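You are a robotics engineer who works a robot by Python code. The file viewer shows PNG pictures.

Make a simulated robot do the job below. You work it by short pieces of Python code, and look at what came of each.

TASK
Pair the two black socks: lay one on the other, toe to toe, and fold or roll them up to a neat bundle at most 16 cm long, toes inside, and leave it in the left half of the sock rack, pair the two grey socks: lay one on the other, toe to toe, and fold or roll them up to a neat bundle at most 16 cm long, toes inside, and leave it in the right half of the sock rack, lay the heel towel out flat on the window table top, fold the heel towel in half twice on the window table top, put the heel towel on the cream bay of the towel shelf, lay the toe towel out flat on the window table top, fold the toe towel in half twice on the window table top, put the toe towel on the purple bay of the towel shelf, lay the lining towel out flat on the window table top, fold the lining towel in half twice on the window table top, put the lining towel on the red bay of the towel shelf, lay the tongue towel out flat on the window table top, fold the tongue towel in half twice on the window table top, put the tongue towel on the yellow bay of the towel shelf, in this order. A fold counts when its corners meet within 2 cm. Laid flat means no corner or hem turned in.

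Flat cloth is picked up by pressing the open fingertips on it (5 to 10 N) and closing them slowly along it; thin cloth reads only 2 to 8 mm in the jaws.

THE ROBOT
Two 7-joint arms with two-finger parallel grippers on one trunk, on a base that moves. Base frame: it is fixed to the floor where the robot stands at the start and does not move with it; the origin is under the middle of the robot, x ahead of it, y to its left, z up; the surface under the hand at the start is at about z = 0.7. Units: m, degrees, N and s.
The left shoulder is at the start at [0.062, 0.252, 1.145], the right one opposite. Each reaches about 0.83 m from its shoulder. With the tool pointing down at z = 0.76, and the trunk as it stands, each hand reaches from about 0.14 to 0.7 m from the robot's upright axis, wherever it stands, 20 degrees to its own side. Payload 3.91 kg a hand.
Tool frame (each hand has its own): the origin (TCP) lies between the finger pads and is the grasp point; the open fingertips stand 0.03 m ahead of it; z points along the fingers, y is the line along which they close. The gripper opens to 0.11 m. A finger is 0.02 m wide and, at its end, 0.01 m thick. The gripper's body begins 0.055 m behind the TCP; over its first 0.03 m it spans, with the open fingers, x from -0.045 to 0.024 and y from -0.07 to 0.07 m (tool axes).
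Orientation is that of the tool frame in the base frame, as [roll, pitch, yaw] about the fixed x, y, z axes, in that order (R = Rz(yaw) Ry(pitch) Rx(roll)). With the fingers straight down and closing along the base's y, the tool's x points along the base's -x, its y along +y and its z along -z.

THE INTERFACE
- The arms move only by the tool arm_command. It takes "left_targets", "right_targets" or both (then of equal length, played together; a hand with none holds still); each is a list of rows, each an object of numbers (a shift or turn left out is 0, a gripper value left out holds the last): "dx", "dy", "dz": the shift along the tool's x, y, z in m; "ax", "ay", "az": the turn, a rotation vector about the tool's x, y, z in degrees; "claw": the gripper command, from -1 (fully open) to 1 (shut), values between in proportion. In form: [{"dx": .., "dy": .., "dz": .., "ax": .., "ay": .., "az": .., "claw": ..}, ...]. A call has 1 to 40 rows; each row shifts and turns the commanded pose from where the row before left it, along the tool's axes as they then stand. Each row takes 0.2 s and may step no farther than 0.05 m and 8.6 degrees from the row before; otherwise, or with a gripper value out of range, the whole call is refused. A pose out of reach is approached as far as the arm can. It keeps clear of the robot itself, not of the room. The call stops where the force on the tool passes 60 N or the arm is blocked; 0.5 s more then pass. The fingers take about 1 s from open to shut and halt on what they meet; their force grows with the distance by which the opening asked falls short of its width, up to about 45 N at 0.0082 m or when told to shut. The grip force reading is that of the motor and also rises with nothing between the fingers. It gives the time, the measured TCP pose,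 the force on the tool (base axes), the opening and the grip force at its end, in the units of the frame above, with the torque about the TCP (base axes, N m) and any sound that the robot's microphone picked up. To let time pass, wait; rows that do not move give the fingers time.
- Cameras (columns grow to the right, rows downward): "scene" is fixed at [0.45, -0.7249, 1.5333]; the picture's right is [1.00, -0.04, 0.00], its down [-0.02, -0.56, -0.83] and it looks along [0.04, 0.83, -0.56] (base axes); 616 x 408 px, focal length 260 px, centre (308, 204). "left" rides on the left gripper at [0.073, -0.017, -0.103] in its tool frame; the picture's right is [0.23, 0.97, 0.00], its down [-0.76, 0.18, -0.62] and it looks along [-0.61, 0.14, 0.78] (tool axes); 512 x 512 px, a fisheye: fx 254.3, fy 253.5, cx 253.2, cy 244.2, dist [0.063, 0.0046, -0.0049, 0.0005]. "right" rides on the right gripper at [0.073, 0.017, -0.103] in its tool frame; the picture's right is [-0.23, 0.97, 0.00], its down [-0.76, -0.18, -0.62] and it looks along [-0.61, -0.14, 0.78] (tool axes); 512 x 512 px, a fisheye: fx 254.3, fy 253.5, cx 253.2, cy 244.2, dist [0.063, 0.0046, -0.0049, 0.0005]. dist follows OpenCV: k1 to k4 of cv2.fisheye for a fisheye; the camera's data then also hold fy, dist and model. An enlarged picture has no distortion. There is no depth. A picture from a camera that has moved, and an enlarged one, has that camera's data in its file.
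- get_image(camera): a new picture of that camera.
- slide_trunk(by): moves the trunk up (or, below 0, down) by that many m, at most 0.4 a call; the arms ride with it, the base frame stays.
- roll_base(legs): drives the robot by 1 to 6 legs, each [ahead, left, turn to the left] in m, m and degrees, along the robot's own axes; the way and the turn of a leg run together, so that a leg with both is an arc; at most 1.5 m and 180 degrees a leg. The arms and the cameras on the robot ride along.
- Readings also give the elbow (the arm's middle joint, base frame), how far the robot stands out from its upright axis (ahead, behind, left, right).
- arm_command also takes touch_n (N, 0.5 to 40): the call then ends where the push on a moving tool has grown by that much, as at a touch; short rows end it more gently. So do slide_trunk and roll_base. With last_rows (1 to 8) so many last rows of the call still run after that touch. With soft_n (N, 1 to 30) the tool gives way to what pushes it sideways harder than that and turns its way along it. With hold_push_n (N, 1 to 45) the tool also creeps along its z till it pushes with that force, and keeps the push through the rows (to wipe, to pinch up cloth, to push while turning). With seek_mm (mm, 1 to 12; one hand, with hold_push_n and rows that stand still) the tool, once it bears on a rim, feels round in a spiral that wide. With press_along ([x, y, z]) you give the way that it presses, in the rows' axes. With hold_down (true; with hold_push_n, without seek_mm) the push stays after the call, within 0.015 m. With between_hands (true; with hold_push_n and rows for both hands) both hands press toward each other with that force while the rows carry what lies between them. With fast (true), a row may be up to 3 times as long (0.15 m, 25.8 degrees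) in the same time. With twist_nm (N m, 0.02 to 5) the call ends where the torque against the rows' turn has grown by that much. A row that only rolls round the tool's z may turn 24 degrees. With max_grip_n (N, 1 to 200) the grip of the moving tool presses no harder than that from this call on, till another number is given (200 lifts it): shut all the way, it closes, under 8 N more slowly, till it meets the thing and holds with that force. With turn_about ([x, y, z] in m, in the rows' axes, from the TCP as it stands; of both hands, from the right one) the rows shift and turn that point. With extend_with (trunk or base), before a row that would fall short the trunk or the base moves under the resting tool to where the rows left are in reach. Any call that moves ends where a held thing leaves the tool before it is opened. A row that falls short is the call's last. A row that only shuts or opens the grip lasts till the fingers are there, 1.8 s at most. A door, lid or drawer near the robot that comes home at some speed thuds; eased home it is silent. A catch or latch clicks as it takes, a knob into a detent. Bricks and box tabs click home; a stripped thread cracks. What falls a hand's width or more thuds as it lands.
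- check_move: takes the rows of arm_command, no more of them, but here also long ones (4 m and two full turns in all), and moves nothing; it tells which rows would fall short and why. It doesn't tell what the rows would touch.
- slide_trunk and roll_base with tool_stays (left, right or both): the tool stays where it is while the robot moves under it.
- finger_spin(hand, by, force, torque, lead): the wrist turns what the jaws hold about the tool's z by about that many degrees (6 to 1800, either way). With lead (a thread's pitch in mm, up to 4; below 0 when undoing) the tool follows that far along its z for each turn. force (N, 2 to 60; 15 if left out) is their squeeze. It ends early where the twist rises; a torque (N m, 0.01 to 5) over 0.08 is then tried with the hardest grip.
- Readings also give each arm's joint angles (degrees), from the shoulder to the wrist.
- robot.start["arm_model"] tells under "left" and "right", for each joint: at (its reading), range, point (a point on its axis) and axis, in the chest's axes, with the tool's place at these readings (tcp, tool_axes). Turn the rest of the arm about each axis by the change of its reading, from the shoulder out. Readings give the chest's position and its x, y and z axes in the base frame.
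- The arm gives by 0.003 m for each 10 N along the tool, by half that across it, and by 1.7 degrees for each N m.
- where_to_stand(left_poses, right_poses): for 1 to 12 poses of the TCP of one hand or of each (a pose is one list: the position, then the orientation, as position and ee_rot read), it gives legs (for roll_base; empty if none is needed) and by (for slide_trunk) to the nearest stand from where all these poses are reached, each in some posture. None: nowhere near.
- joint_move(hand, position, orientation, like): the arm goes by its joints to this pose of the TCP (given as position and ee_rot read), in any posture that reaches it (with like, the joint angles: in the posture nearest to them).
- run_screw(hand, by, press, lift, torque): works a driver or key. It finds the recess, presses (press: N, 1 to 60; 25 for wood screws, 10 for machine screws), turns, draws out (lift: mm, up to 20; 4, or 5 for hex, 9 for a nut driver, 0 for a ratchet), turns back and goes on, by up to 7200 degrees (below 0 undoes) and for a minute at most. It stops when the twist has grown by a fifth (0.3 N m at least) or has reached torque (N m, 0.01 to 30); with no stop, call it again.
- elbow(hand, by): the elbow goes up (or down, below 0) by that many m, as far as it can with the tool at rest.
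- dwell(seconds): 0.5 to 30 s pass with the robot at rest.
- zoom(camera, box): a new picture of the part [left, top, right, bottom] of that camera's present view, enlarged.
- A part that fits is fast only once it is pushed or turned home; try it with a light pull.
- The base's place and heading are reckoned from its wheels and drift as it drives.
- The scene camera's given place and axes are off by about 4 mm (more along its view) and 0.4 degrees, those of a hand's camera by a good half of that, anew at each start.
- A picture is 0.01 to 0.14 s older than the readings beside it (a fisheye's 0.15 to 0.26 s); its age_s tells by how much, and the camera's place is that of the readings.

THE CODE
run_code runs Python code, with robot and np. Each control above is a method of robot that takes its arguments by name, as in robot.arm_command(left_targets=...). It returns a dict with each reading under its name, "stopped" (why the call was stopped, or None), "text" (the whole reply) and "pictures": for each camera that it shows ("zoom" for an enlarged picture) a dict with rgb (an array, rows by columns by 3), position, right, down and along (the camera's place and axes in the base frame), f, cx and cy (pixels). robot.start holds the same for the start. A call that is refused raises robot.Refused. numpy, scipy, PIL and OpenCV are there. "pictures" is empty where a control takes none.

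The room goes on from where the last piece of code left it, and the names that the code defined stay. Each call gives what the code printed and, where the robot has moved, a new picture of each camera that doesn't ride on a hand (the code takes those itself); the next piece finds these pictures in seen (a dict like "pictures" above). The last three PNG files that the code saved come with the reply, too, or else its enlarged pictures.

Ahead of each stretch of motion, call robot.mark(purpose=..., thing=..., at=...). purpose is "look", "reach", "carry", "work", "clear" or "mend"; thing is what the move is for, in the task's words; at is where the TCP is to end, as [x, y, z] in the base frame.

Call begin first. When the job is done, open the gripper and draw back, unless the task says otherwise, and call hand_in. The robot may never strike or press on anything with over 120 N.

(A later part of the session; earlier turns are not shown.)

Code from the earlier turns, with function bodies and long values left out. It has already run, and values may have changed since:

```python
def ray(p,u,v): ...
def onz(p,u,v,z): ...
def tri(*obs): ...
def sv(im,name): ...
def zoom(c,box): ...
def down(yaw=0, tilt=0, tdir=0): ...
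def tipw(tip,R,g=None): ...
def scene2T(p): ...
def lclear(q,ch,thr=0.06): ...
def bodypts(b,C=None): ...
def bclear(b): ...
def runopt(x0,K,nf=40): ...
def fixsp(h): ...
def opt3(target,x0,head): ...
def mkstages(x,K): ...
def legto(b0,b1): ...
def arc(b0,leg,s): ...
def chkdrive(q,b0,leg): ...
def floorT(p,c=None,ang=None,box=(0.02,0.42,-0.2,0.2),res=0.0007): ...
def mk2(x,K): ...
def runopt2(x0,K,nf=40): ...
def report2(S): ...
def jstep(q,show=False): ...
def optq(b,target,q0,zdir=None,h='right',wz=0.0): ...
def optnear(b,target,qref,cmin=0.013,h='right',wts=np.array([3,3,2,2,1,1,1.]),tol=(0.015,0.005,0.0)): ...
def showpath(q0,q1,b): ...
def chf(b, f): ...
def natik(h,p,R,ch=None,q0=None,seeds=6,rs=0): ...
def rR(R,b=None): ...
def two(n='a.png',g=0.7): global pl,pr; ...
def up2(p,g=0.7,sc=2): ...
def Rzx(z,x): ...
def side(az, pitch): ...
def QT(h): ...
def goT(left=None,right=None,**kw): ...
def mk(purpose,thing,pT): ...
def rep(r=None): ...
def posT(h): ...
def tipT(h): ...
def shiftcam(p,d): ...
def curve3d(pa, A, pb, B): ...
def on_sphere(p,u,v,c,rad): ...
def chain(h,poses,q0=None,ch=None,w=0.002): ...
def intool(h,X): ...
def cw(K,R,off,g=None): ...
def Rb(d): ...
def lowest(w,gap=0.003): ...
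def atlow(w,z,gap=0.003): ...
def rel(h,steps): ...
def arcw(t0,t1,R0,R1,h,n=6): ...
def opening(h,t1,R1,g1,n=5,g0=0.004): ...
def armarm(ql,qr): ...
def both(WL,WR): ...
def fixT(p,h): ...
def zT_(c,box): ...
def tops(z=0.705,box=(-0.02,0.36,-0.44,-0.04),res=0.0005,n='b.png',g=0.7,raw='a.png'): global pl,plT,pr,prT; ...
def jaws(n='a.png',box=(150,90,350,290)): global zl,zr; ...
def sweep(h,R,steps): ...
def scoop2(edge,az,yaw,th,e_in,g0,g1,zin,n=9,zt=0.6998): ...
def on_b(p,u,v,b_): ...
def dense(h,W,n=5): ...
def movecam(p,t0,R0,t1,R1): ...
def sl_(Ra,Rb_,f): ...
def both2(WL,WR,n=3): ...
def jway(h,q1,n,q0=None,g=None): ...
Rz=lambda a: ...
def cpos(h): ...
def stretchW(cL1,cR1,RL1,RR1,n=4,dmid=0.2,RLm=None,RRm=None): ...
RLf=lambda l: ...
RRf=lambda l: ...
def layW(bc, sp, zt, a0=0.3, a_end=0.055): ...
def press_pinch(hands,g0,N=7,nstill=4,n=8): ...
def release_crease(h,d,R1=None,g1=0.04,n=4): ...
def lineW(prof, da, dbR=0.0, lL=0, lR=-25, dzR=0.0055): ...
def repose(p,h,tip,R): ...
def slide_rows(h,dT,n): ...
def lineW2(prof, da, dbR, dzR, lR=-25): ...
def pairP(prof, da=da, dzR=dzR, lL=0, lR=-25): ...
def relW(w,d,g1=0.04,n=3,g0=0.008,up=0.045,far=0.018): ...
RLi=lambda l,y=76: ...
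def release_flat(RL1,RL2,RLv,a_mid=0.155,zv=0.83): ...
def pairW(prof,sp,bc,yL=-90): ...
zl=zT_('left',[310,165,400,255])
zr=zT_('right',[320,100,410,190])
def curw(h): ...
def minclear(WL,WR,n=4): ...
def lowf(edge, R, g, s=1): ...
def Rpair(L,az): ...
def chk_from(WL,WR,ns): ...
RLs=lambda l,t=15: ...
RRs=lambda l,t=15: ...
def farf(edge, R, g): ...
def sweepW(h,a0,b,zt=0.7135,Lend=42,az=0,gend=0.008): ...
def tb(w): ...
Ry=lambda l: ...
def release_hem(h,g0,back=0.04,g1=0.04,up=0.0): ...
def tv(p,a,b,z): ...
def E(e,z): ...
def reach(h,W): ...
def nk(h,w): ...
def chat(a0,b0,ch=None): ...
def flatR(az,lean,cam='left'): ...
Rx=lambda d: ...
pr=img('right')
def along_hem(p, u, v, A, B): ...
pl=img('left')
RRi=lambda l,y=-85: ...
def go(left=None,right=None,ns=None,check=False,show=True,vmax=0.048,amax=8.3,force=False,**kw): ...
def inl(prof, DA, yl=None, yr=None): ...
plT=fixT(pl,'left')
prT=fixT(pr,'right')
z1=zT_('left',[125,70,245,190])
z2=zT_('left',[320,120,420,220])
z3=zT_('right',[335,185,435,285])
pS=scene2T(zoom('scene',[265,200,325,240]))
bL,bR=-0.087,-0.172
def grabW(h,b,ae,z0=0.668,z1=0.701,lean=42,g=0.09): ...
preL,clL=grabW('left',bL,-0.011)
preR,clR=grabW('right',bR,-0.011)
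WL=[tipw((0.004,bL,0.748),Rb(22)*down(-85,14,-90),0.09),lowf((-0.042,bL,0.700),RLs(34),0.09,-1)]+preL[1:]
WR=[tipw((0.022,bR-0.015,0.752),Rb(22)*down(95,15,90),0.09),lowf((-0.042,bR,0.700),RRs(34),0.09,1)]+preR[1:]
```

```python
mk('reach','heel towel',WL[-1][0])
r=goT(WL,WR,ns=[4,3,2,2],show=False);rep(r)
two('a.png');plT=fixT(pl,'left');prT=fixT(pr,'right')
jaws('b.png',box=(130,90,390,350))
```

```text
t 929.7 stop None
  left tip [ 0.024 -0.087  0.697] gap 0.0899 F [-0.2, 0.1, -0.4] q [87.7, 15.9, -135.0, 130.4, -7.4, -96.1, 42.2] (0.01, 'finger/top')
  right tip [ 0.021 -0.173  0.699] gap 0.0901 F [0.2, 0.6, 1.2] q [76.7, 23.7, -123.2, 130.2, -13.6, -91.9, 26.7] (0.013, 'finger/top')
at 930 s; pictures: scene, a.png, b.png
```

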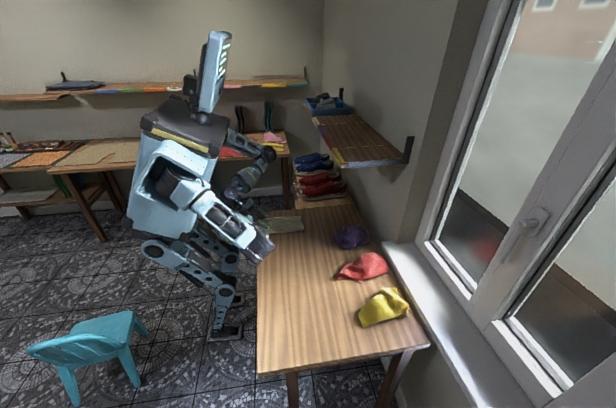

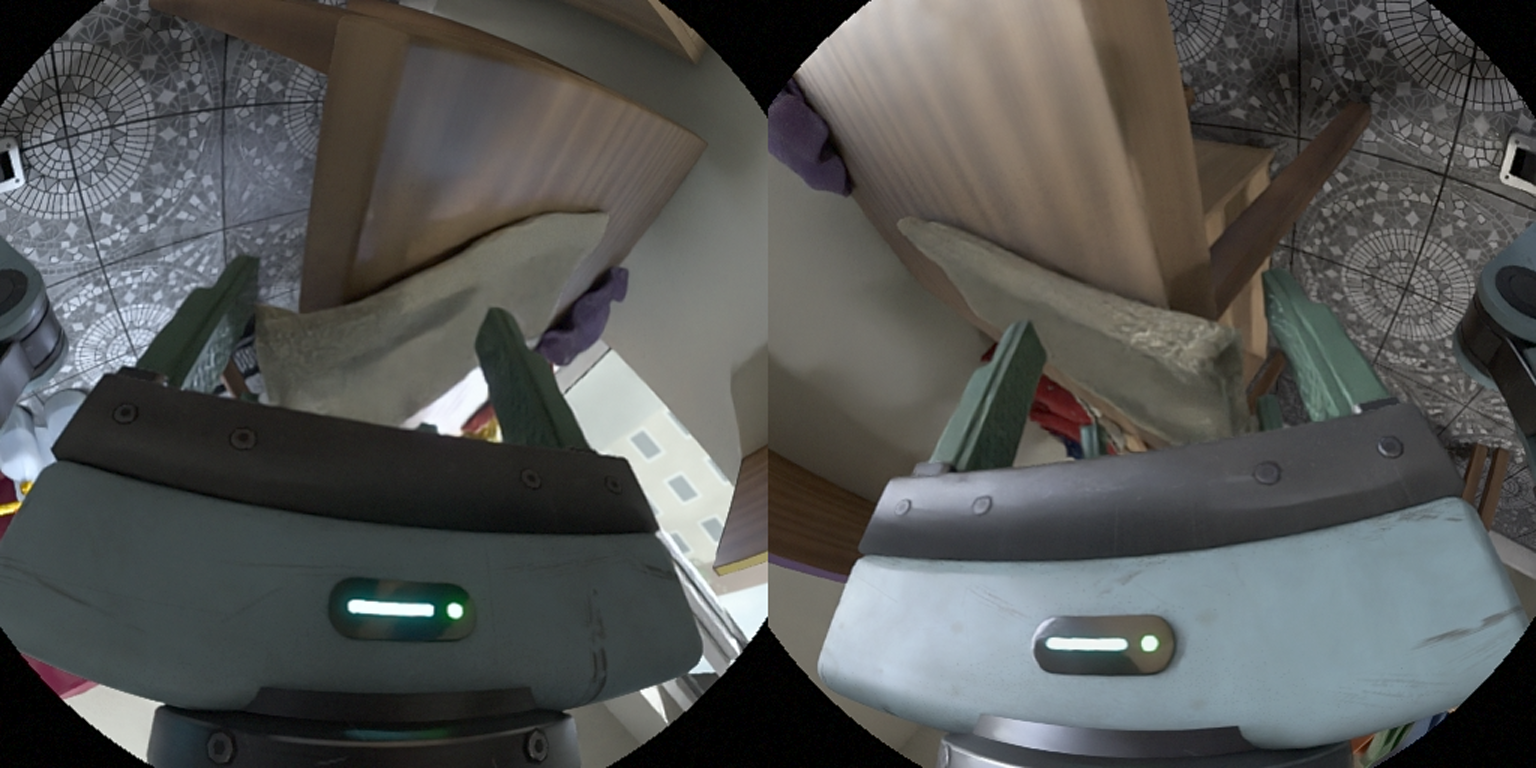

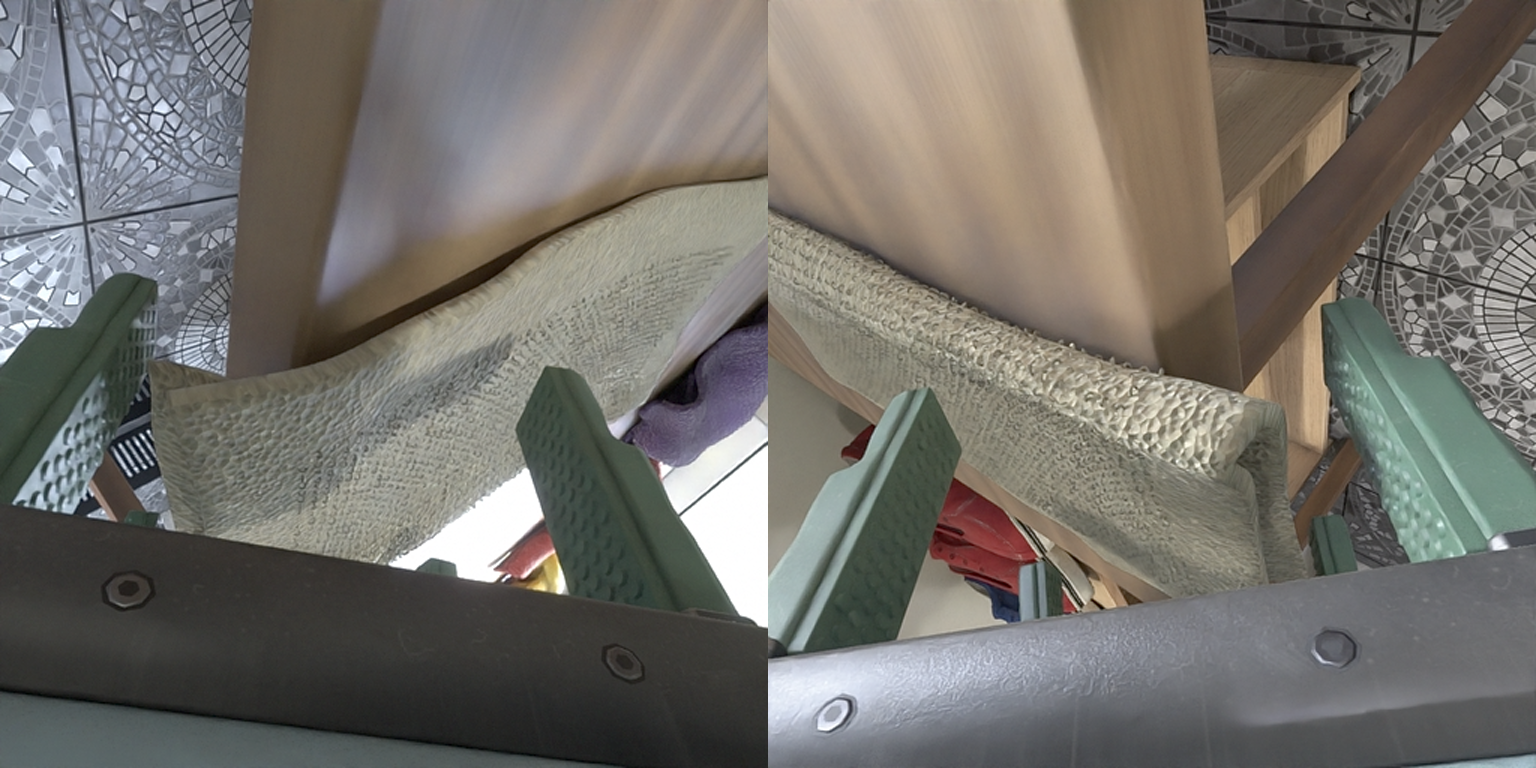

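```python
z1=zT_('left',[340,110,430,200]);z2=zT_('left',[150,150,330,260]);sv(np.hstack([up2(z1,sc=1.5,g=0.55),up2(z2,sc=1.5,g=0.55)]),'a.png');print(z1['position'],z2['rgb'].shape)
```

```text
[-0.06185522  0.01660737  0.7700536 ] (512, 512, 3)
at 930 s; pictures: a.png
```

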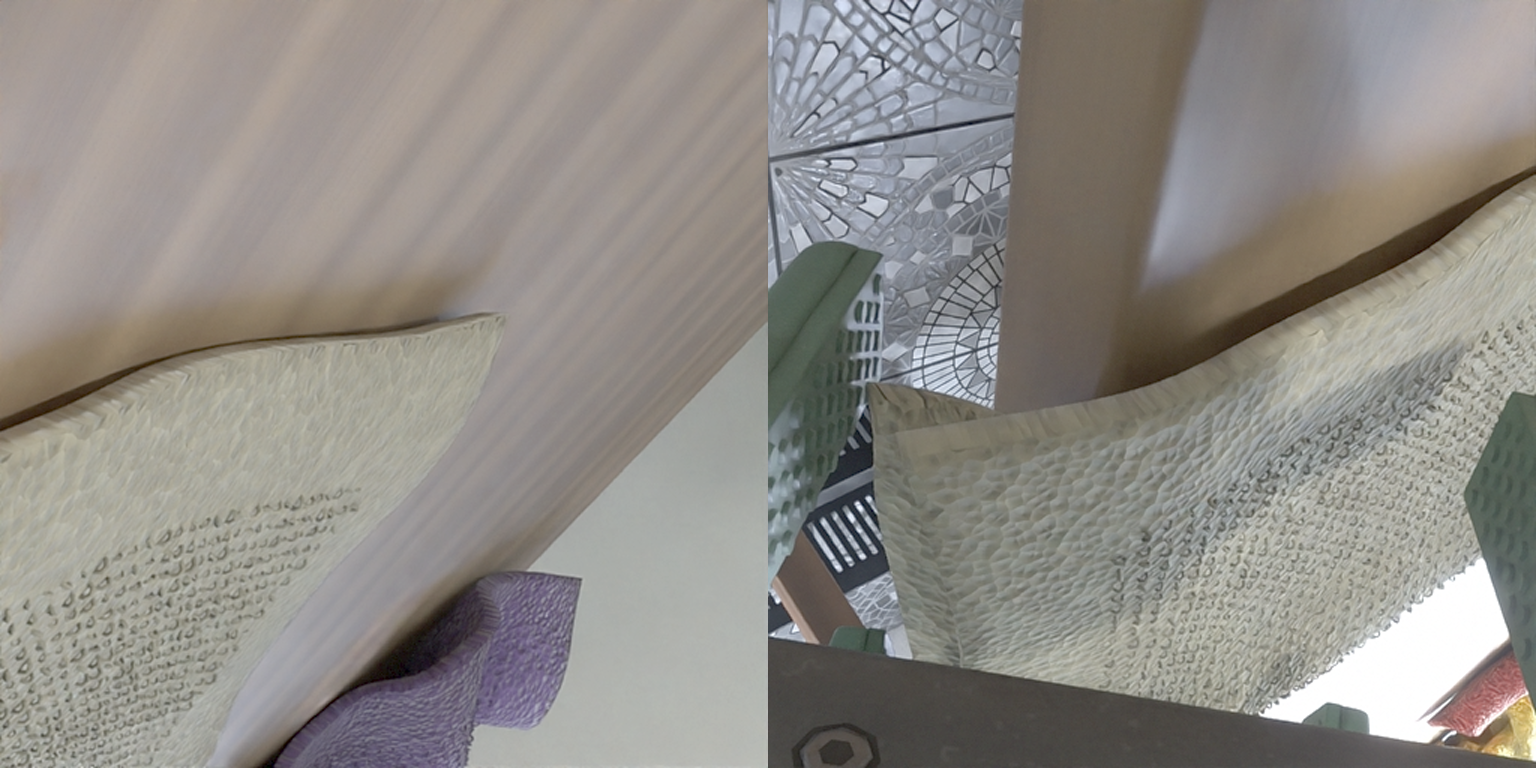

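```python
mk('work','heel towel',clL[-1][0])
r=goT(clL,clR,ns=[1,1,1,1,1,1,2],show=False);rep(r)
two('a.png');plT=fixT(pl,'left');prT=fixT(pr,'right')
jaws('b.png',box=(170,110,350,290))
```

```text
t 932.1 stop None
  left tip [-0.01  -0.087  0.703] gap 0.0048 F [-0.2, -0.6, 0.4] q [76.7, 20.2, -129.4, 133.0, -15.8, -100.5, 32.4] (0.041, 'finger/top')
  right tip [-0.01  -0.173  0.702] gap 0.005 F [-2.7, -0.5, 2.9] q [71.9, 22.6, -124.2, 131.9, -18.6, -97.2, 24.9] (0.039, 'finger/top')
at 932 s; pictures: scene, a.png, b.png
```

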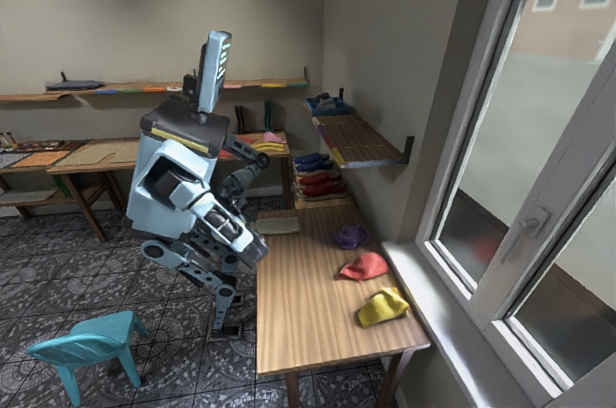

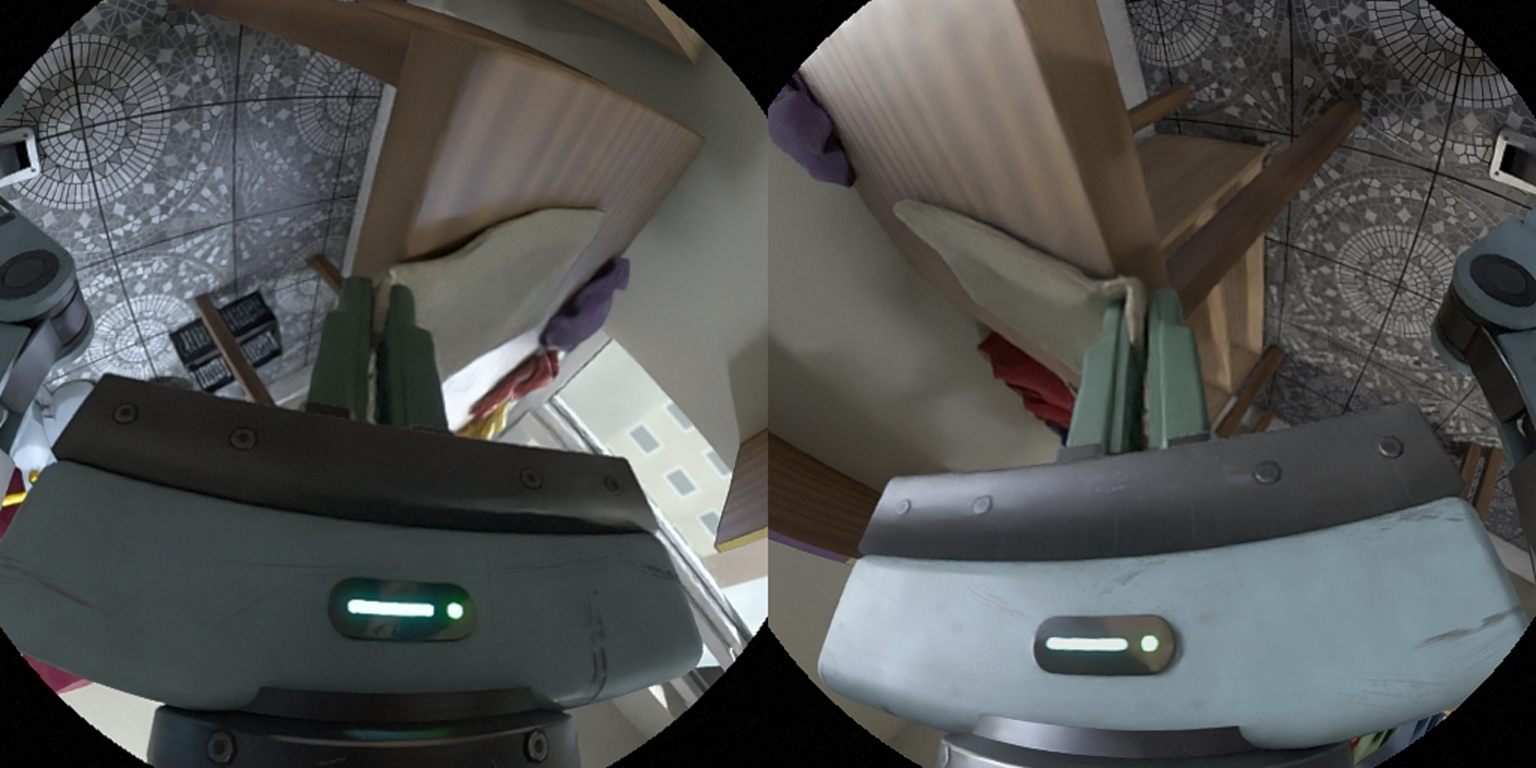

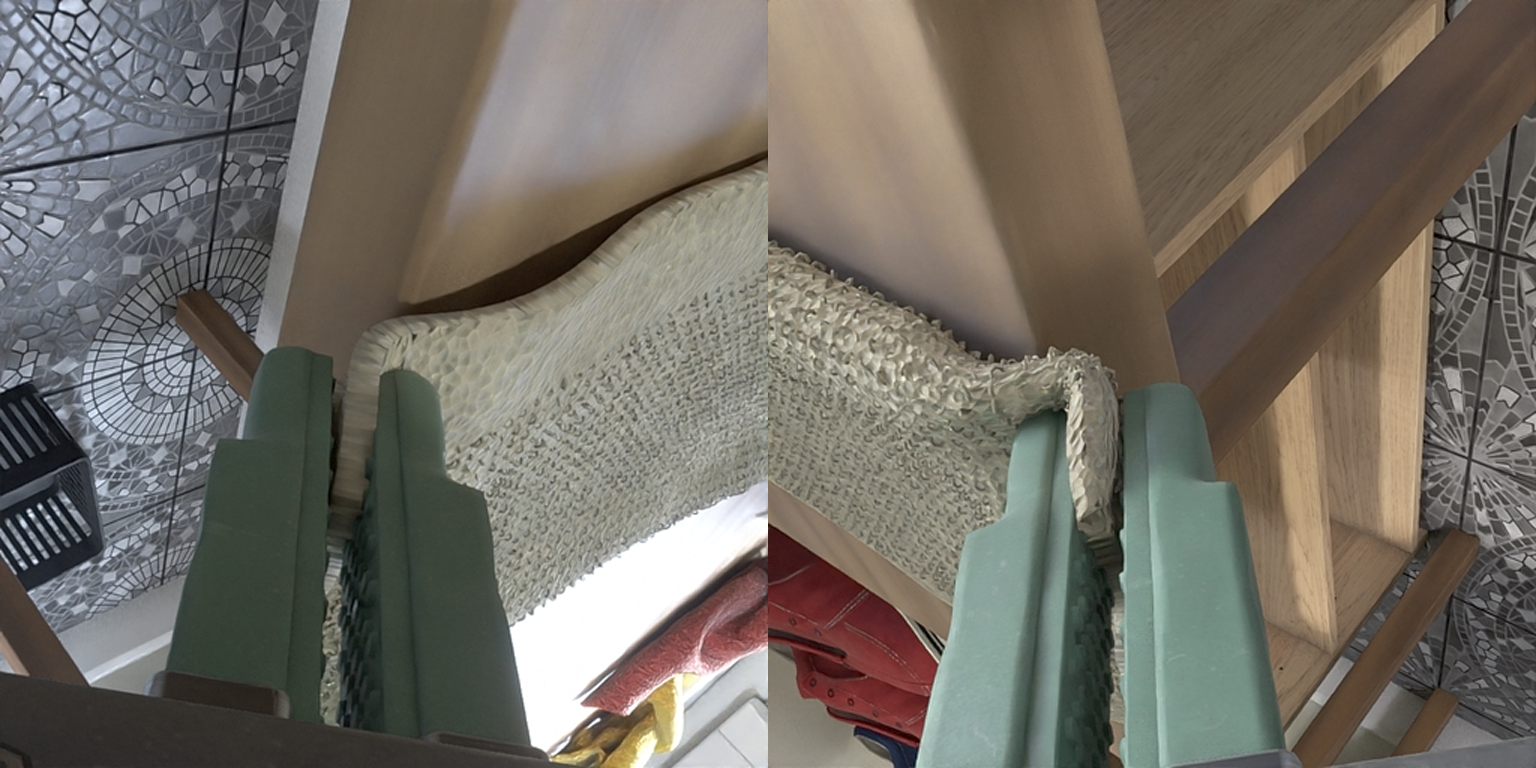

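```python
def onb(p,u,v,b):
    o,d=ray(p,u,v);return o+d*(b-o[1])/d[1]
for b in(-0.068,-0.072,-0.076):
    X=onb(zl,347/1.5,503/1.5,b);X2=onb(zl,338/1.5,540/1.5,b);print(b,X.round(3),intool('left',X),X2.round(3),intool('left',X2))
for b in(-0.186,-0.19,-0.194):
    X=onb(zr,(1100-768)/1.5,535/1.5,b);print(b,X.round(3),intool('right',X))
pS=scene2T(zoom('scene',[255,200,315,240]));sv(up2(pS,sc=2),'b.png')
```

```text
-0.068 [-0.035 -0.068  0.729] [ 0.0086 -0.0015 -0.0102] [-0.04  -0.068  0.733] [ 0.0071 -0.0022 -0.0158]
-0.072 [-0.033 -0.072  0.727] [ 0.0057 -0.0009 -0.0057] [-0.037 -0.072  0.731] [ 0.0041 -0.0016 -0.0116]
-0.076 [-0.03  -0.076  0.725] [ 0.0028 -0.0002 -0.0013] [-0.034 -0.076  0.729] [ 0.0011 -0.001  -0.0074]
-0.186 [-0.031 -0.186  0.724] [ 0.0044  0.0015 -0.0025]
-0.19 [-0.034 -0.19   0.725] [ 0.0073  0.0023 -0.0068]
-0.194 [-0.037 -0.194  0.727] [ 0.0103  0.0031 -0.0111]
at 932 s; pictures: b.png
```

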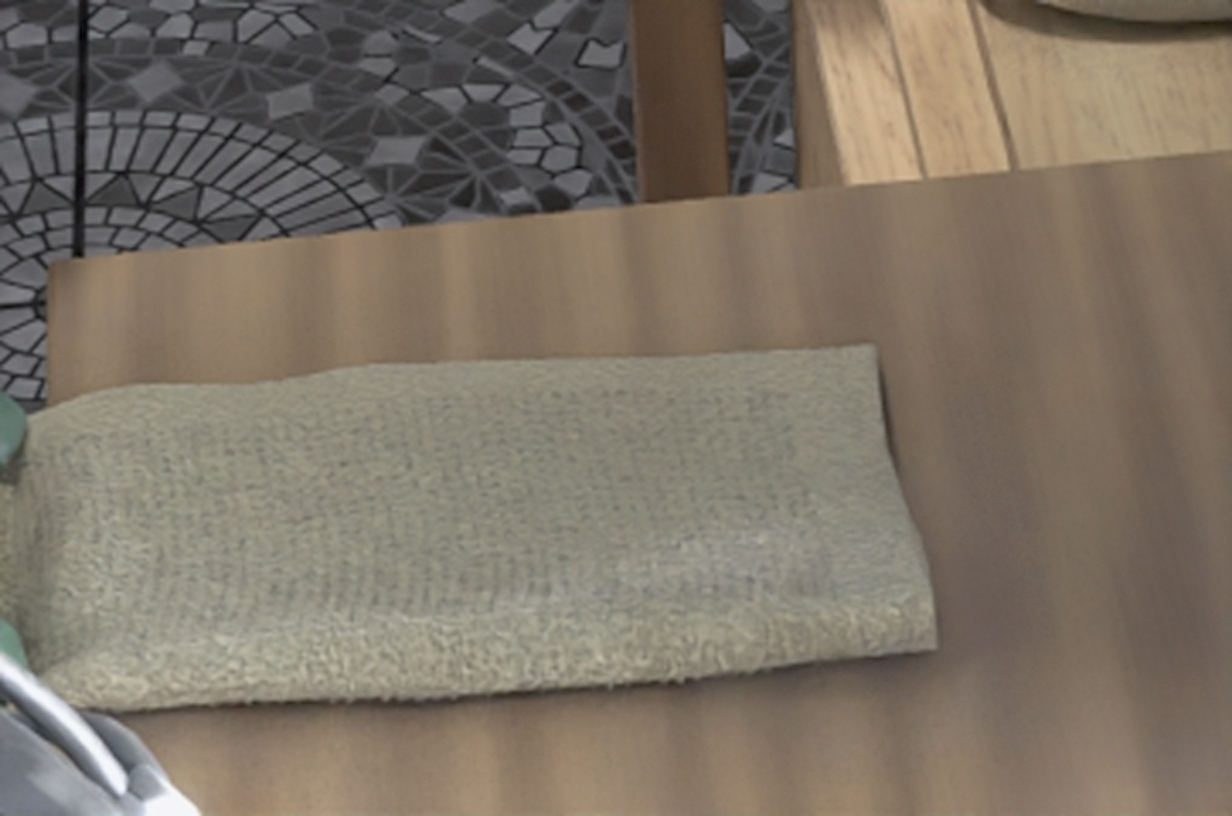

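```python
print(onz(pS,876/2,346/2,0.707).round(3),onz(pS,937/2,645/2,0.702).round(3),onz(pS,50/2,262/2,0.7005).round(3))
print(tri((pS,876/2,346/2),(plT,604/1.5,211/1.5)),tri((pS,936/2,620/2),(prT,(895-768)/1.5,208/1.5)))
tl,tr_=tipT('left'),tipT('right')
def f2W(prof,bL,bR,bL1=None,bR1=None):
    n=len(prof);bL1=bL if bL1 is None else bL1;bR1=bR if bR1 is None else bR1
    return [tipw((a,bL+(bL1-bL)*(i+1)/n,z),RLs(l)) for i,(a,z,l) in enumerate(prof)],[tipw((a,bR+(bR1-bR)*(i+1)/n,z),RRs(l)) for i,(a,z,l) in enumerate(prof)]
prof=[(-0.004,0.726,35),(0.016,0.755,22),(0.05,0.778,8),(0.09,0.785,-6),(0.125,0.775,-19),(0.152,0.756,-30),(0.168,0.738,-36)]
WL,WR=f2W(prof,tl[1],tr_[1]);both2(WL,WR,n=1);goT(WL,WR,ns=[2]*7,check=True)
```

```text
[ 0.21  -0.086  0.707] [ 0.21  -0.201  0.702] [-0.002 -0.005  0.7  ]
(array([ 0.2118, -0.078 ,  0.7046]), [0.0031, 0.0031]) (array([ 0.2092, -0.2036,  0.7168]), [0.0037, 0.0037])
0.0 0.0 (0.047, 'body', 'body') [  80   23 -124  138   -5  -97   31] (0.052, 'finger/top') [  75   24 -118  137   -6  -96   23] (0.052, 'finger/top')
0.0 0.0 (0.047, 'body', 'body') [  88   28 -112  142   20  -87   27] (0.074, 'finger/top') [  82   28 -106  140   20  -89   20] (0.074, 'finger/top')
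0.0 0.0 (0.047, 'body', 'body') [  95   33 -101  136   48  -76   16] (0.102, 'finger/top') [ 88  31 -94 134  48 -81  11] (0.103, 'finger/top')
0.0 0.0 (0.047, 'body', 'body') [ 96  34 -93 121  74 -72  -1] (0.11, 'finger/top') [ 90  31 -85 119  72 -78  -4] (0.111, 'finger/top')
0.0 0.0 (0.046, 'body', 'body') [ 94  30 -88 103  91 -76 -17] (0.094, 'finger/top') [ 89  27 -81 101  87 -82 -18] (0.094, 'finger/top')
0.0 0.0 (0.047, 'body', 'body') [ 92  24 -86  85 101 -83 -29] (0.068, 'finger/top') [ 88  20 -79  82  96 -88 -29] (0.069, 'finger/top')
0.0 0.0 (0.046, 'body', 'body') [ 90  19 -86  71 105 -87 -36] (0.046, 'finger/top') [ 87  15 -79  68  99 -92 -36] (0.047, 'finger/top')
[2, 2, 2, 2, 2, 2, 2] every row is in reach
at 932 s; pictures: scene
```

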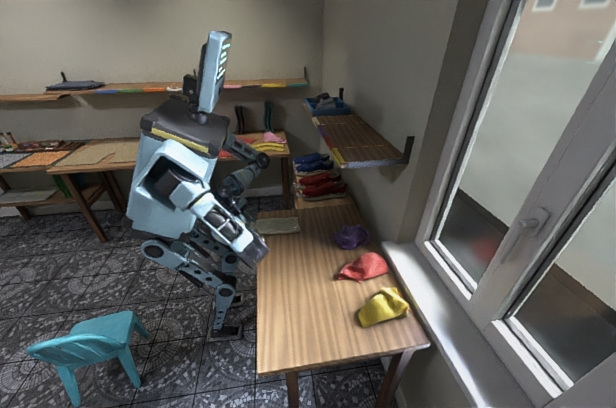

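```python
prof=[(-0.005,0.727,35),(0.015,0.758,22),(0.048,0.784,8),(0.088,0.794,-6),(0.122,0.783,-19),(0.148,0.763,-30),(0.162,0.745,-36)]
WL,WR=f2W(prof,tl[1],tr_[1],tl[1]-0.004,tr_[1]-0.004)
mk('work','heel towel',WL[-1][0])
r=goT(WL,WR,ns=[2,2,2,2,2,2,2],show=False);rep(r)
tops(0.707,(0.0,0.30,-0.30,0.02),0.00042)
```

```text
t 935.4 stop None
  left tip [ 0.161 -0.093  0.744] gap 0.0047 F [0.0, -0.3, -0.4] q [93.1, 19.4, -89.2, 73.5, 107.9, -85.1, -34.4] (0.054, 'finger/top')
  right tip [ 0.163 -0.177  0.744] gap 0.005 F [0.0, 0.3, 0.3] q [90.1, 17.2, -84.0, 70.8, 103.6, -89.0, -35.5] (0.052, 'finger/top')
at 935 s; pictures: scene, b.png, a.png
```

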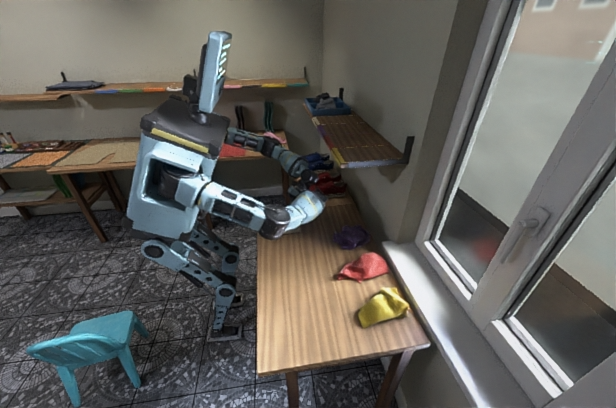

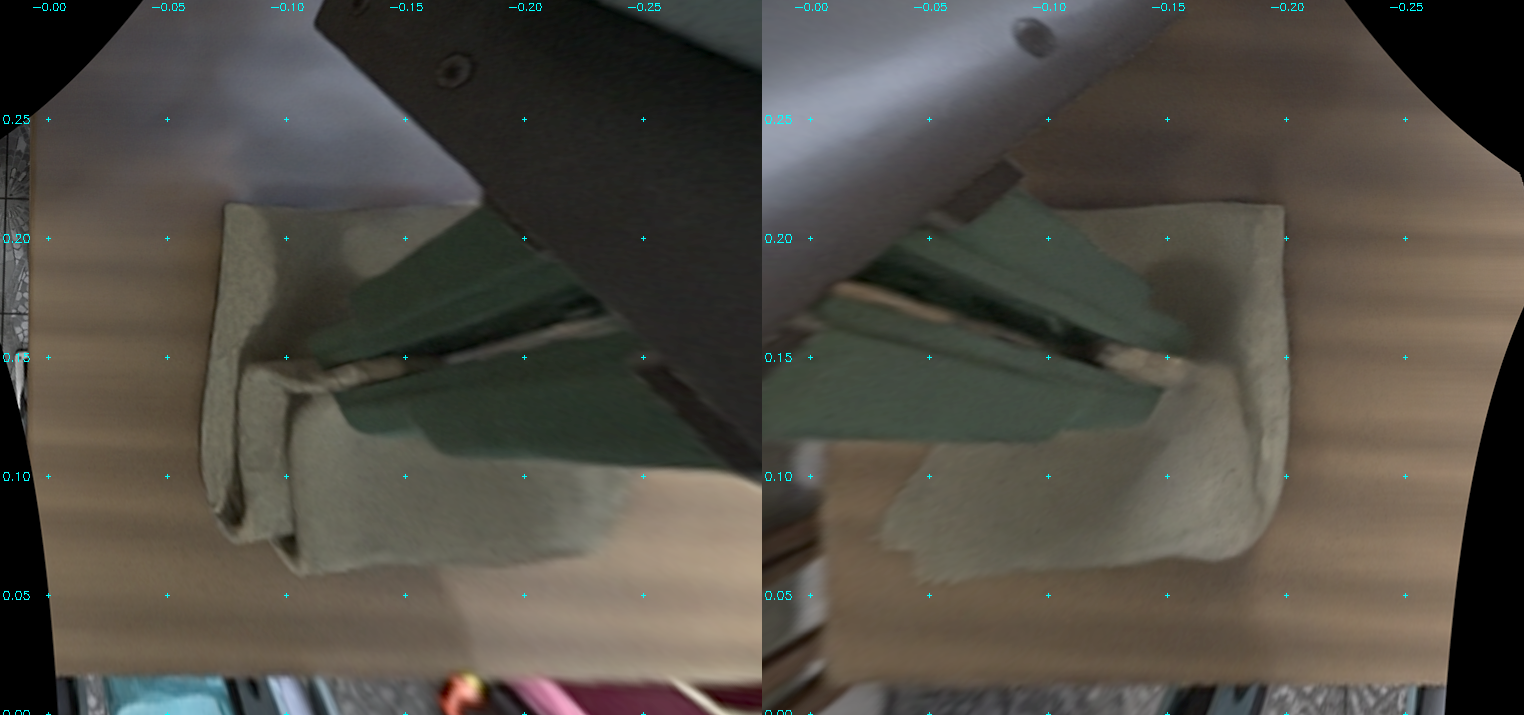

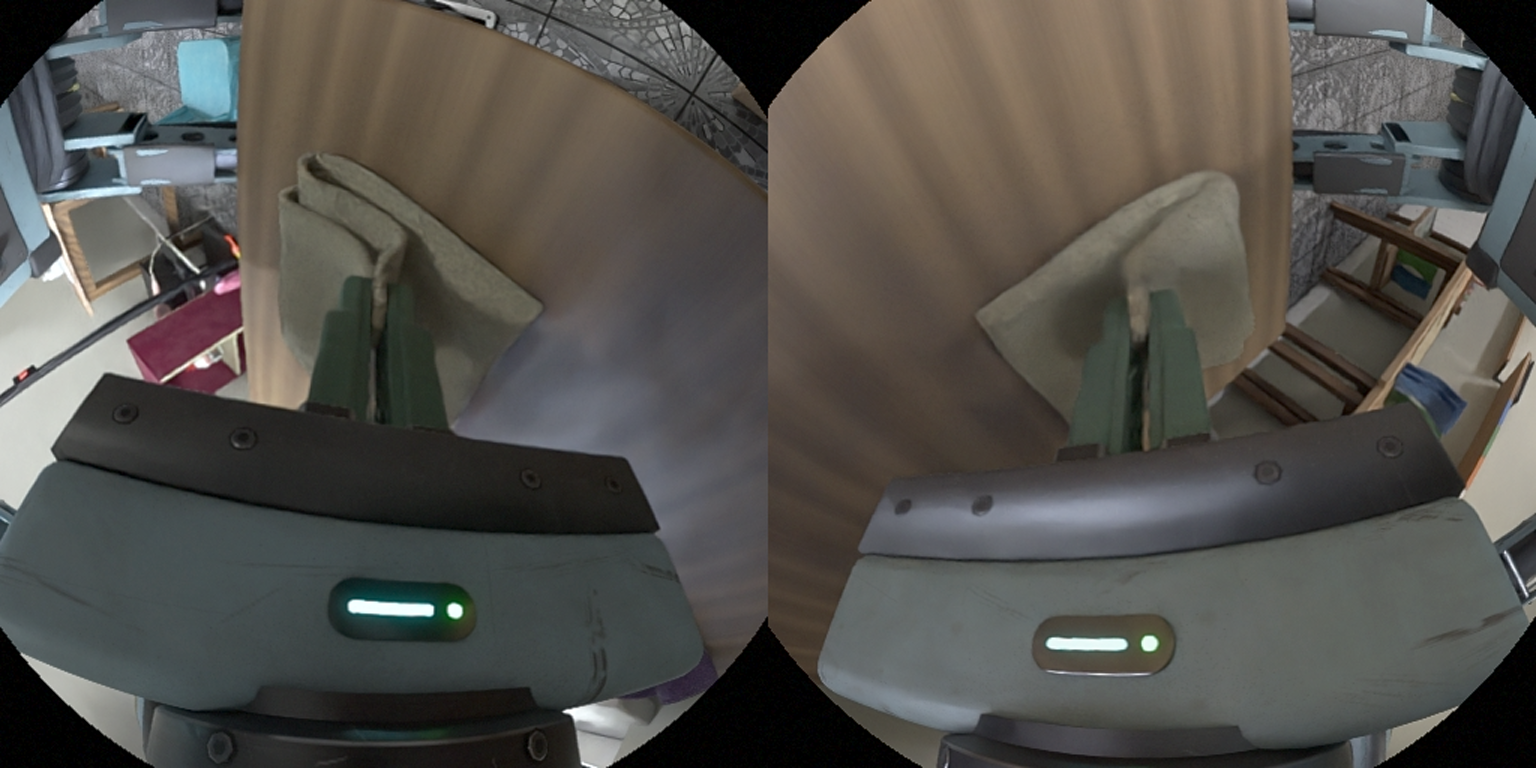

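```python
WL=[tipw((0.169,-0.092,0.734),RLs(-39)),tipw((0.174,-0.091,0.724),RLs(-42))]
WR=[tipw((0.172,-0.177,0.735),RRs(-39)),tipw((0.179,-0.177,0.726),RRs(-42))]
minclear(WL,WR)
mk('work','heel towel',WL[-1][0])
r=goT(WL,WR,ns=[2,2],show=False);rep(r)
tops(0.707,(0.0,0.30,-0.30,0.02),0.00042,raw=None);jaws('a.png',box=(160,80,380,300))
```

```text
armarm (0.044, 'body', 'body', 0) L (0.028, 'finger/top', 7) R (0.03, 'finger/top', 7) err 0
t 937.4 stop None
  left tip [ 0.175 -0.09   0.725] gap 0.0047 F [-0.2, -1.6, 0.4] q [90.9, 14.0, -88.5, 58.7, 110.9, -90.4, -42.0] (0.03, 'finger/top')
  right tip [ 0.178 -0.176  0.725] gap 0.005 F [-0.1, 1.4, 0.0] q [89.2, 10.0, -83.7, 53.5, 106.3, -95.0, -43.8] (0.031, 'finger/top')
at 937 s; pictures: scene, b.png, a.png
```

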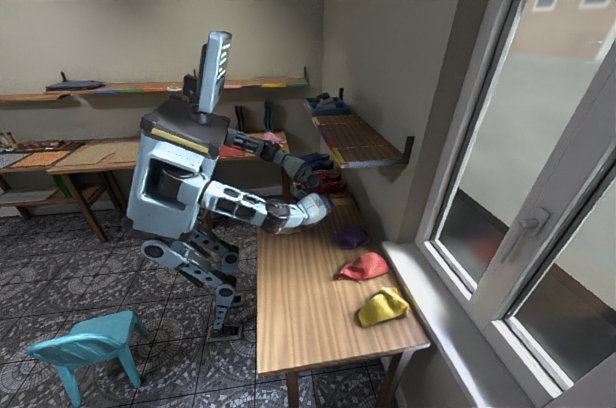

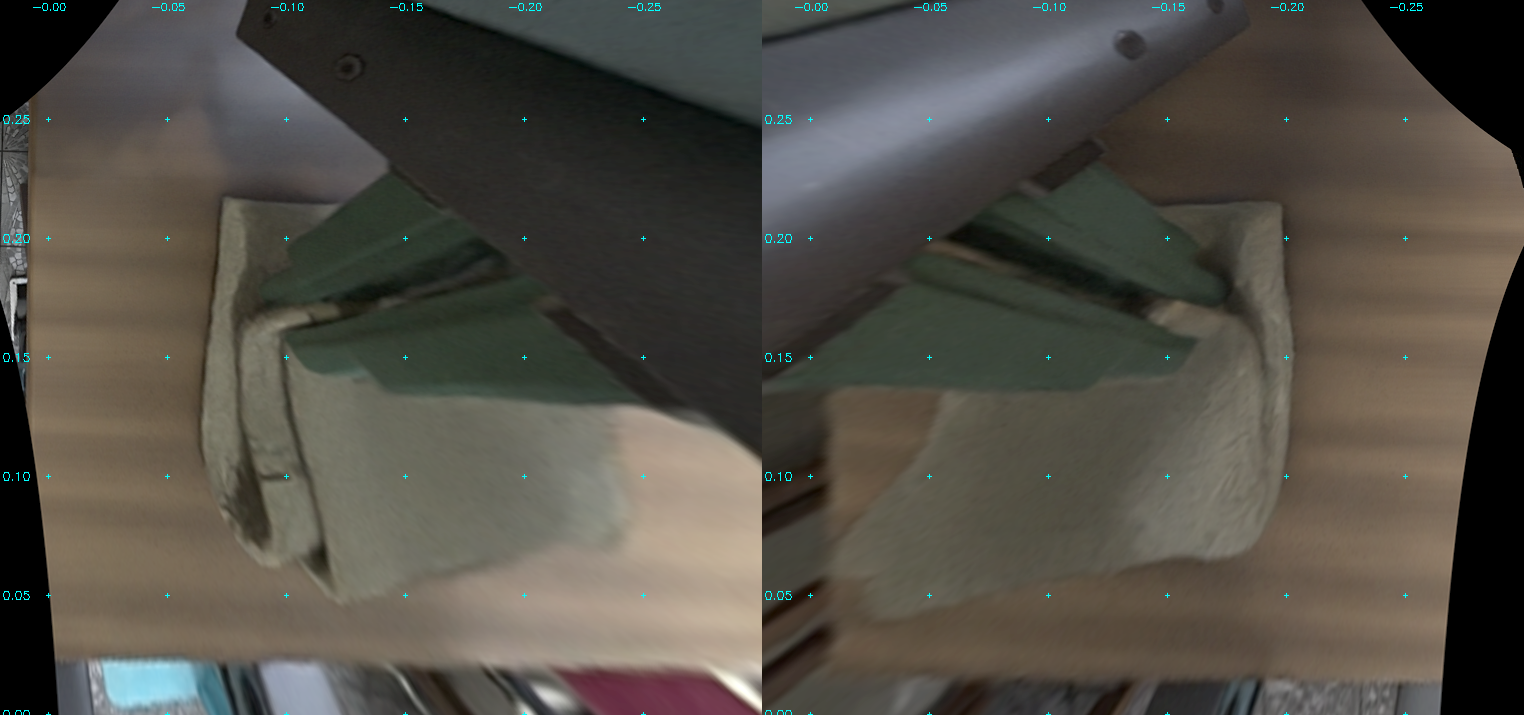

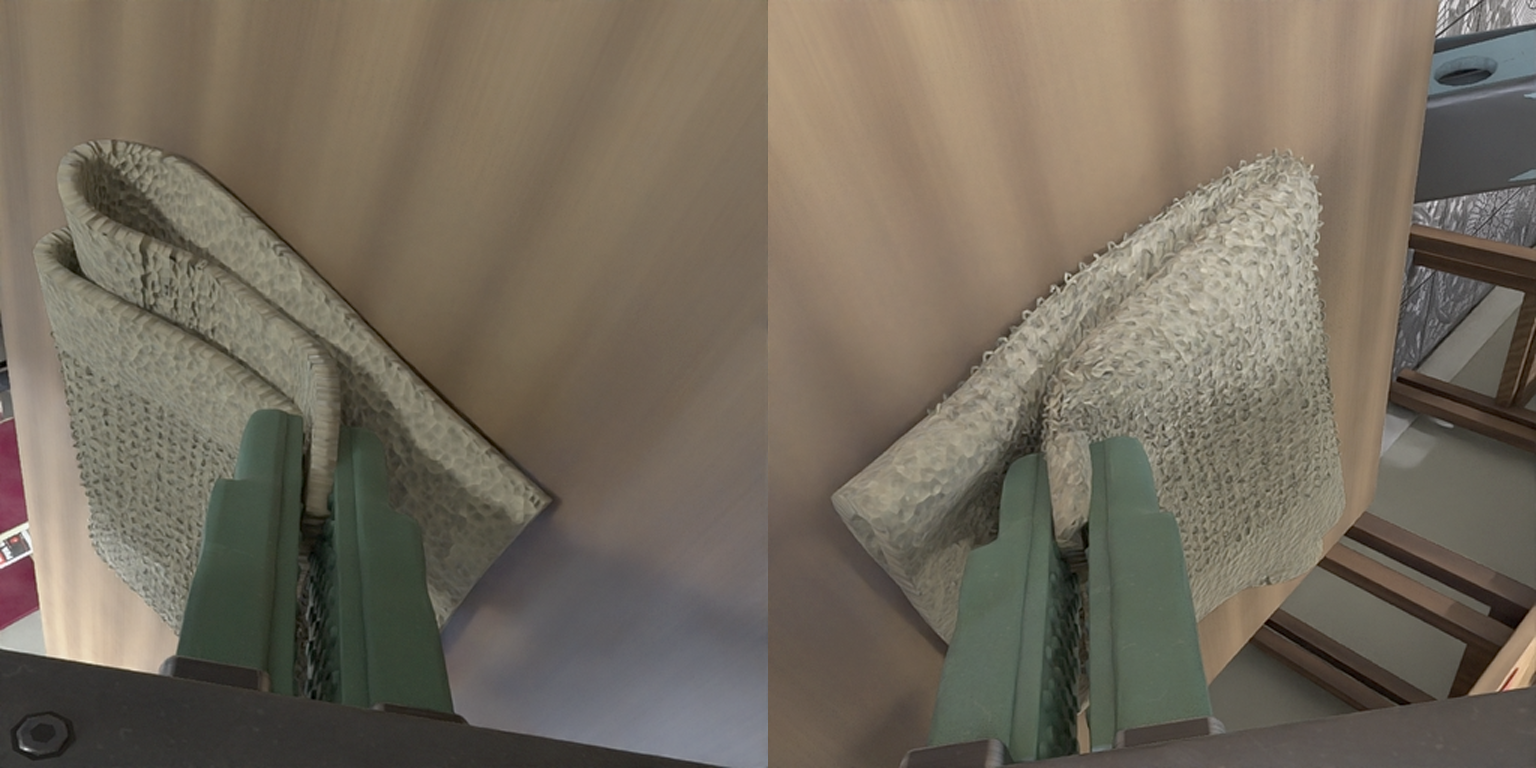

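```python
def relF(h,g0=0.005,back=0.046):
    R=QT(h);y=R.apply([0,1,0]);s=1 if y[2]<0 else -1;e=tipT(h)+s*y*g0/2;Rf=RLs if h=='left' else RRs;d=np.array([1.,0,0]);u=np.array([0,0,1.])
    return [lowf(e+d*0.001,R,0.014,s),lowf(e+d*0.003,R,0.024,s),lowf(e+d*(back-0.004),Rf(-36),0.032,s),lowf(e+d*(back+0.008)+u*0.012,Rf(-29),0.04,s),lowf(e+d*(back+0.004)+u*0.04,Rf(-22),0.04,s)]
WL=relF('left');WR=relF('right');minclear(WL,WR)
mk('clear','heel towel',WL[-1][0])
r=goT(WL,WR,ns=[1,1,1,1,2],show=False);rep(r)
tops(0.712,(0.0,0.30,-0.30,0.02),0.00042)
```

```text
armarm (0.046, 'body', 'body', 17) L (0.03, 'finger/top', 0) R (0.031, 'finger/top', 0) err 0
t 939.3 stop None
  left tip [ 0.209 -0.089  0.772] gap 0.0398 F [0.5, 0.0, 0.3] q [98.5, 21.8, -89.8, 78.5, 101.4, -79.2, -33.3] (0.081, 'fore/shelf')
  right tip [ 0.213 -0.177  0.77 ] gap 0.0402 F [-0.1, 0.1, -0.6] q [95.3, 18.9, -84.2, 75.6, 97.0, -83.6, -34.4] (0.082, 'fore/shelf')
at 939 s; pictures: scene, b.png, a.png
```

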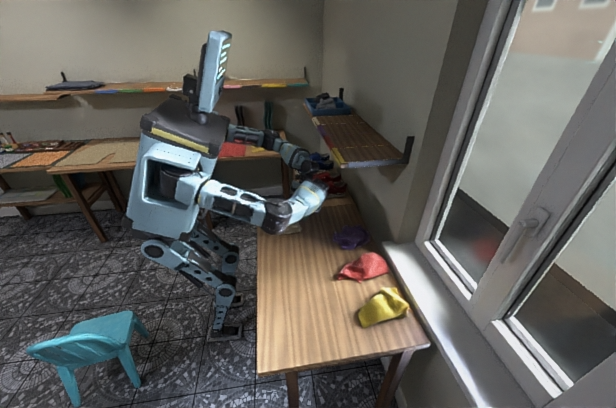

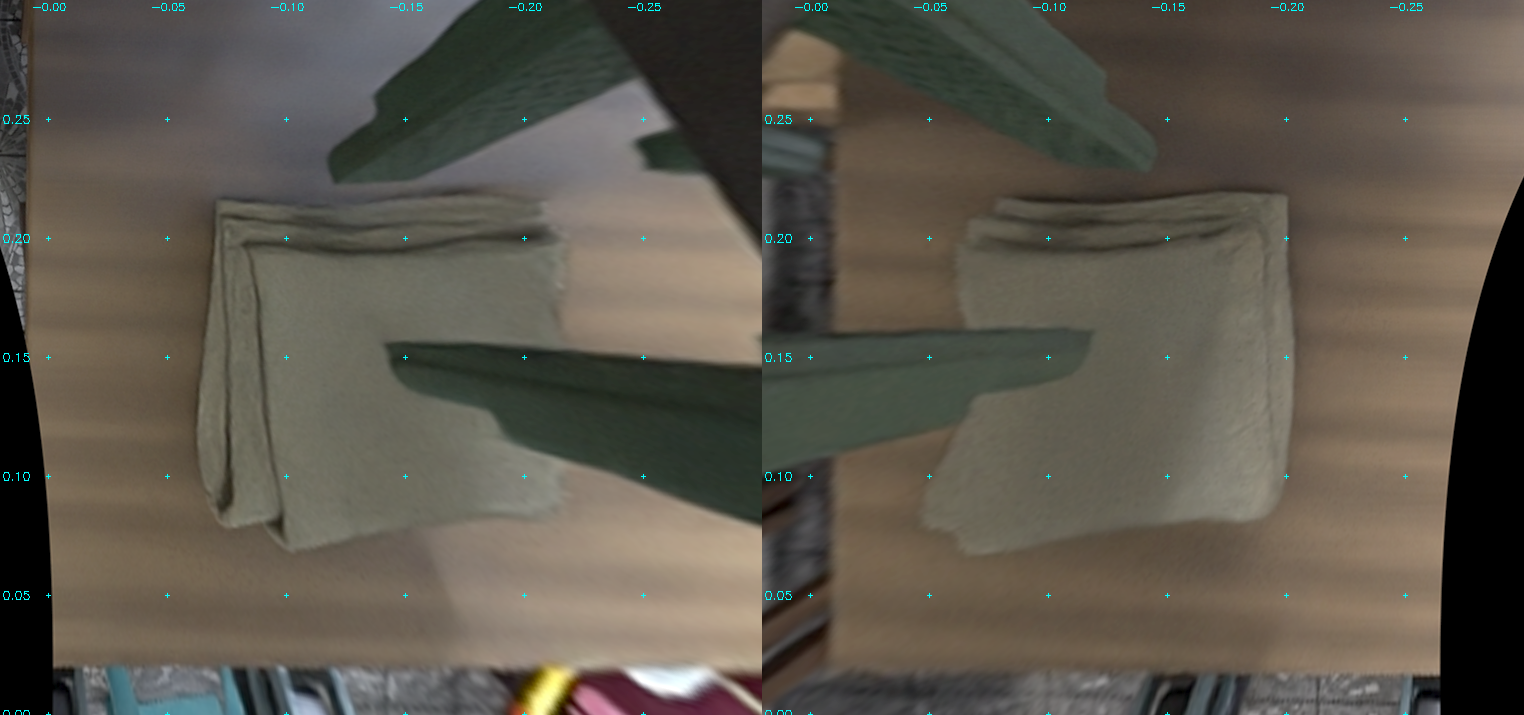

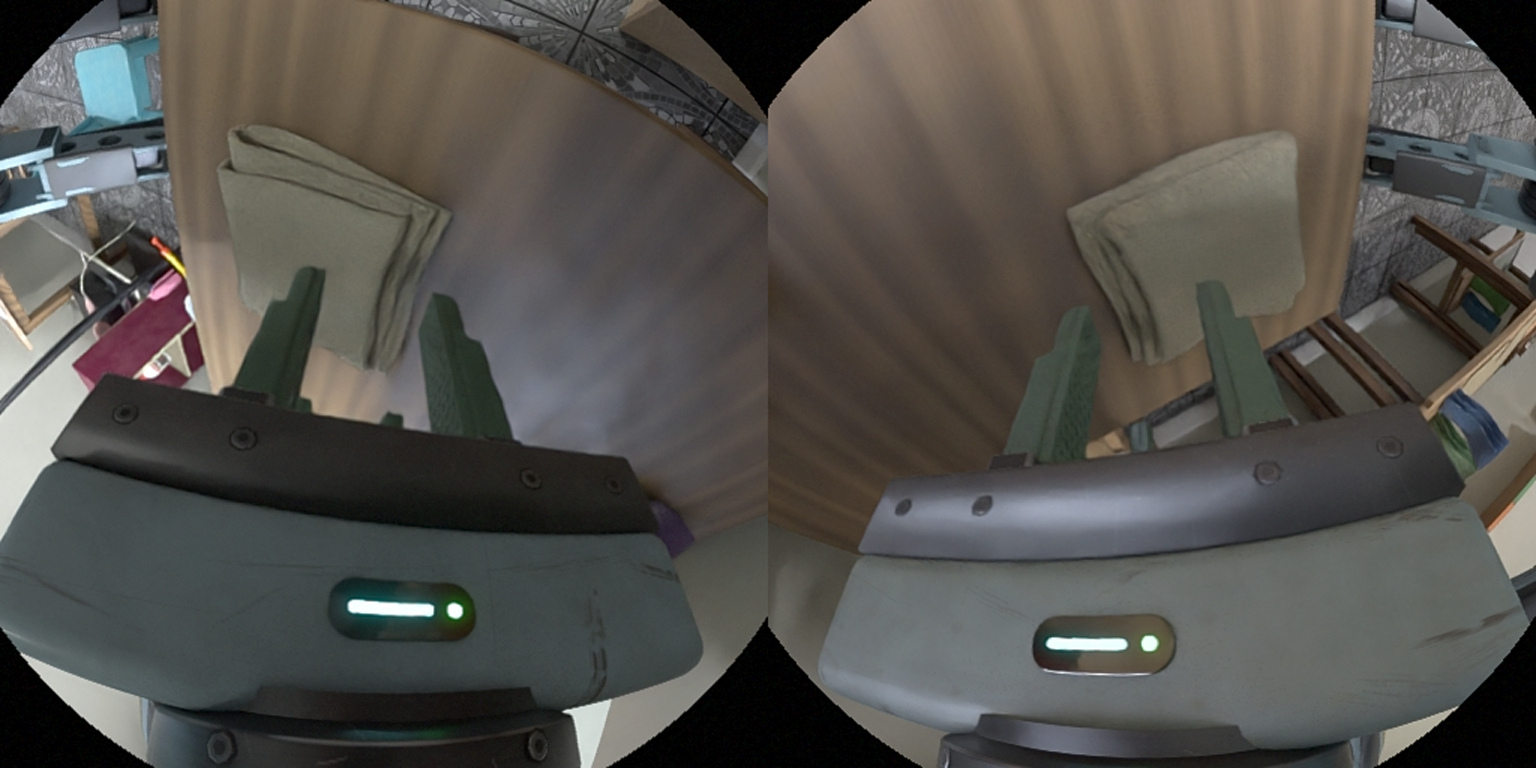

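```python
z1=zT_('left',[240,105,320,185]);z2=zT_('right',[205,180,285,260]);sv(np.hstack([up2(z1,sc=1.5,g=0.55),up2(z2,sc=1.5,g=0.55)]),'a.png')
z3=zT_('left',[205,185,285,265]);z4=zT_('right',[185,105,265,185]);sv(np.hstack([up2(z3,sc=1.5,g=0.55),up2(z4,sc=1.5,g=0.55)]),'b.png');print(z1['position'],z2['position'])
```

```text
[0.23743912 0.0144494  0.87847691] [ 0.23402855 -0.28111945  0.87744643]
at 939 s; pictures: a.png, b.png
```

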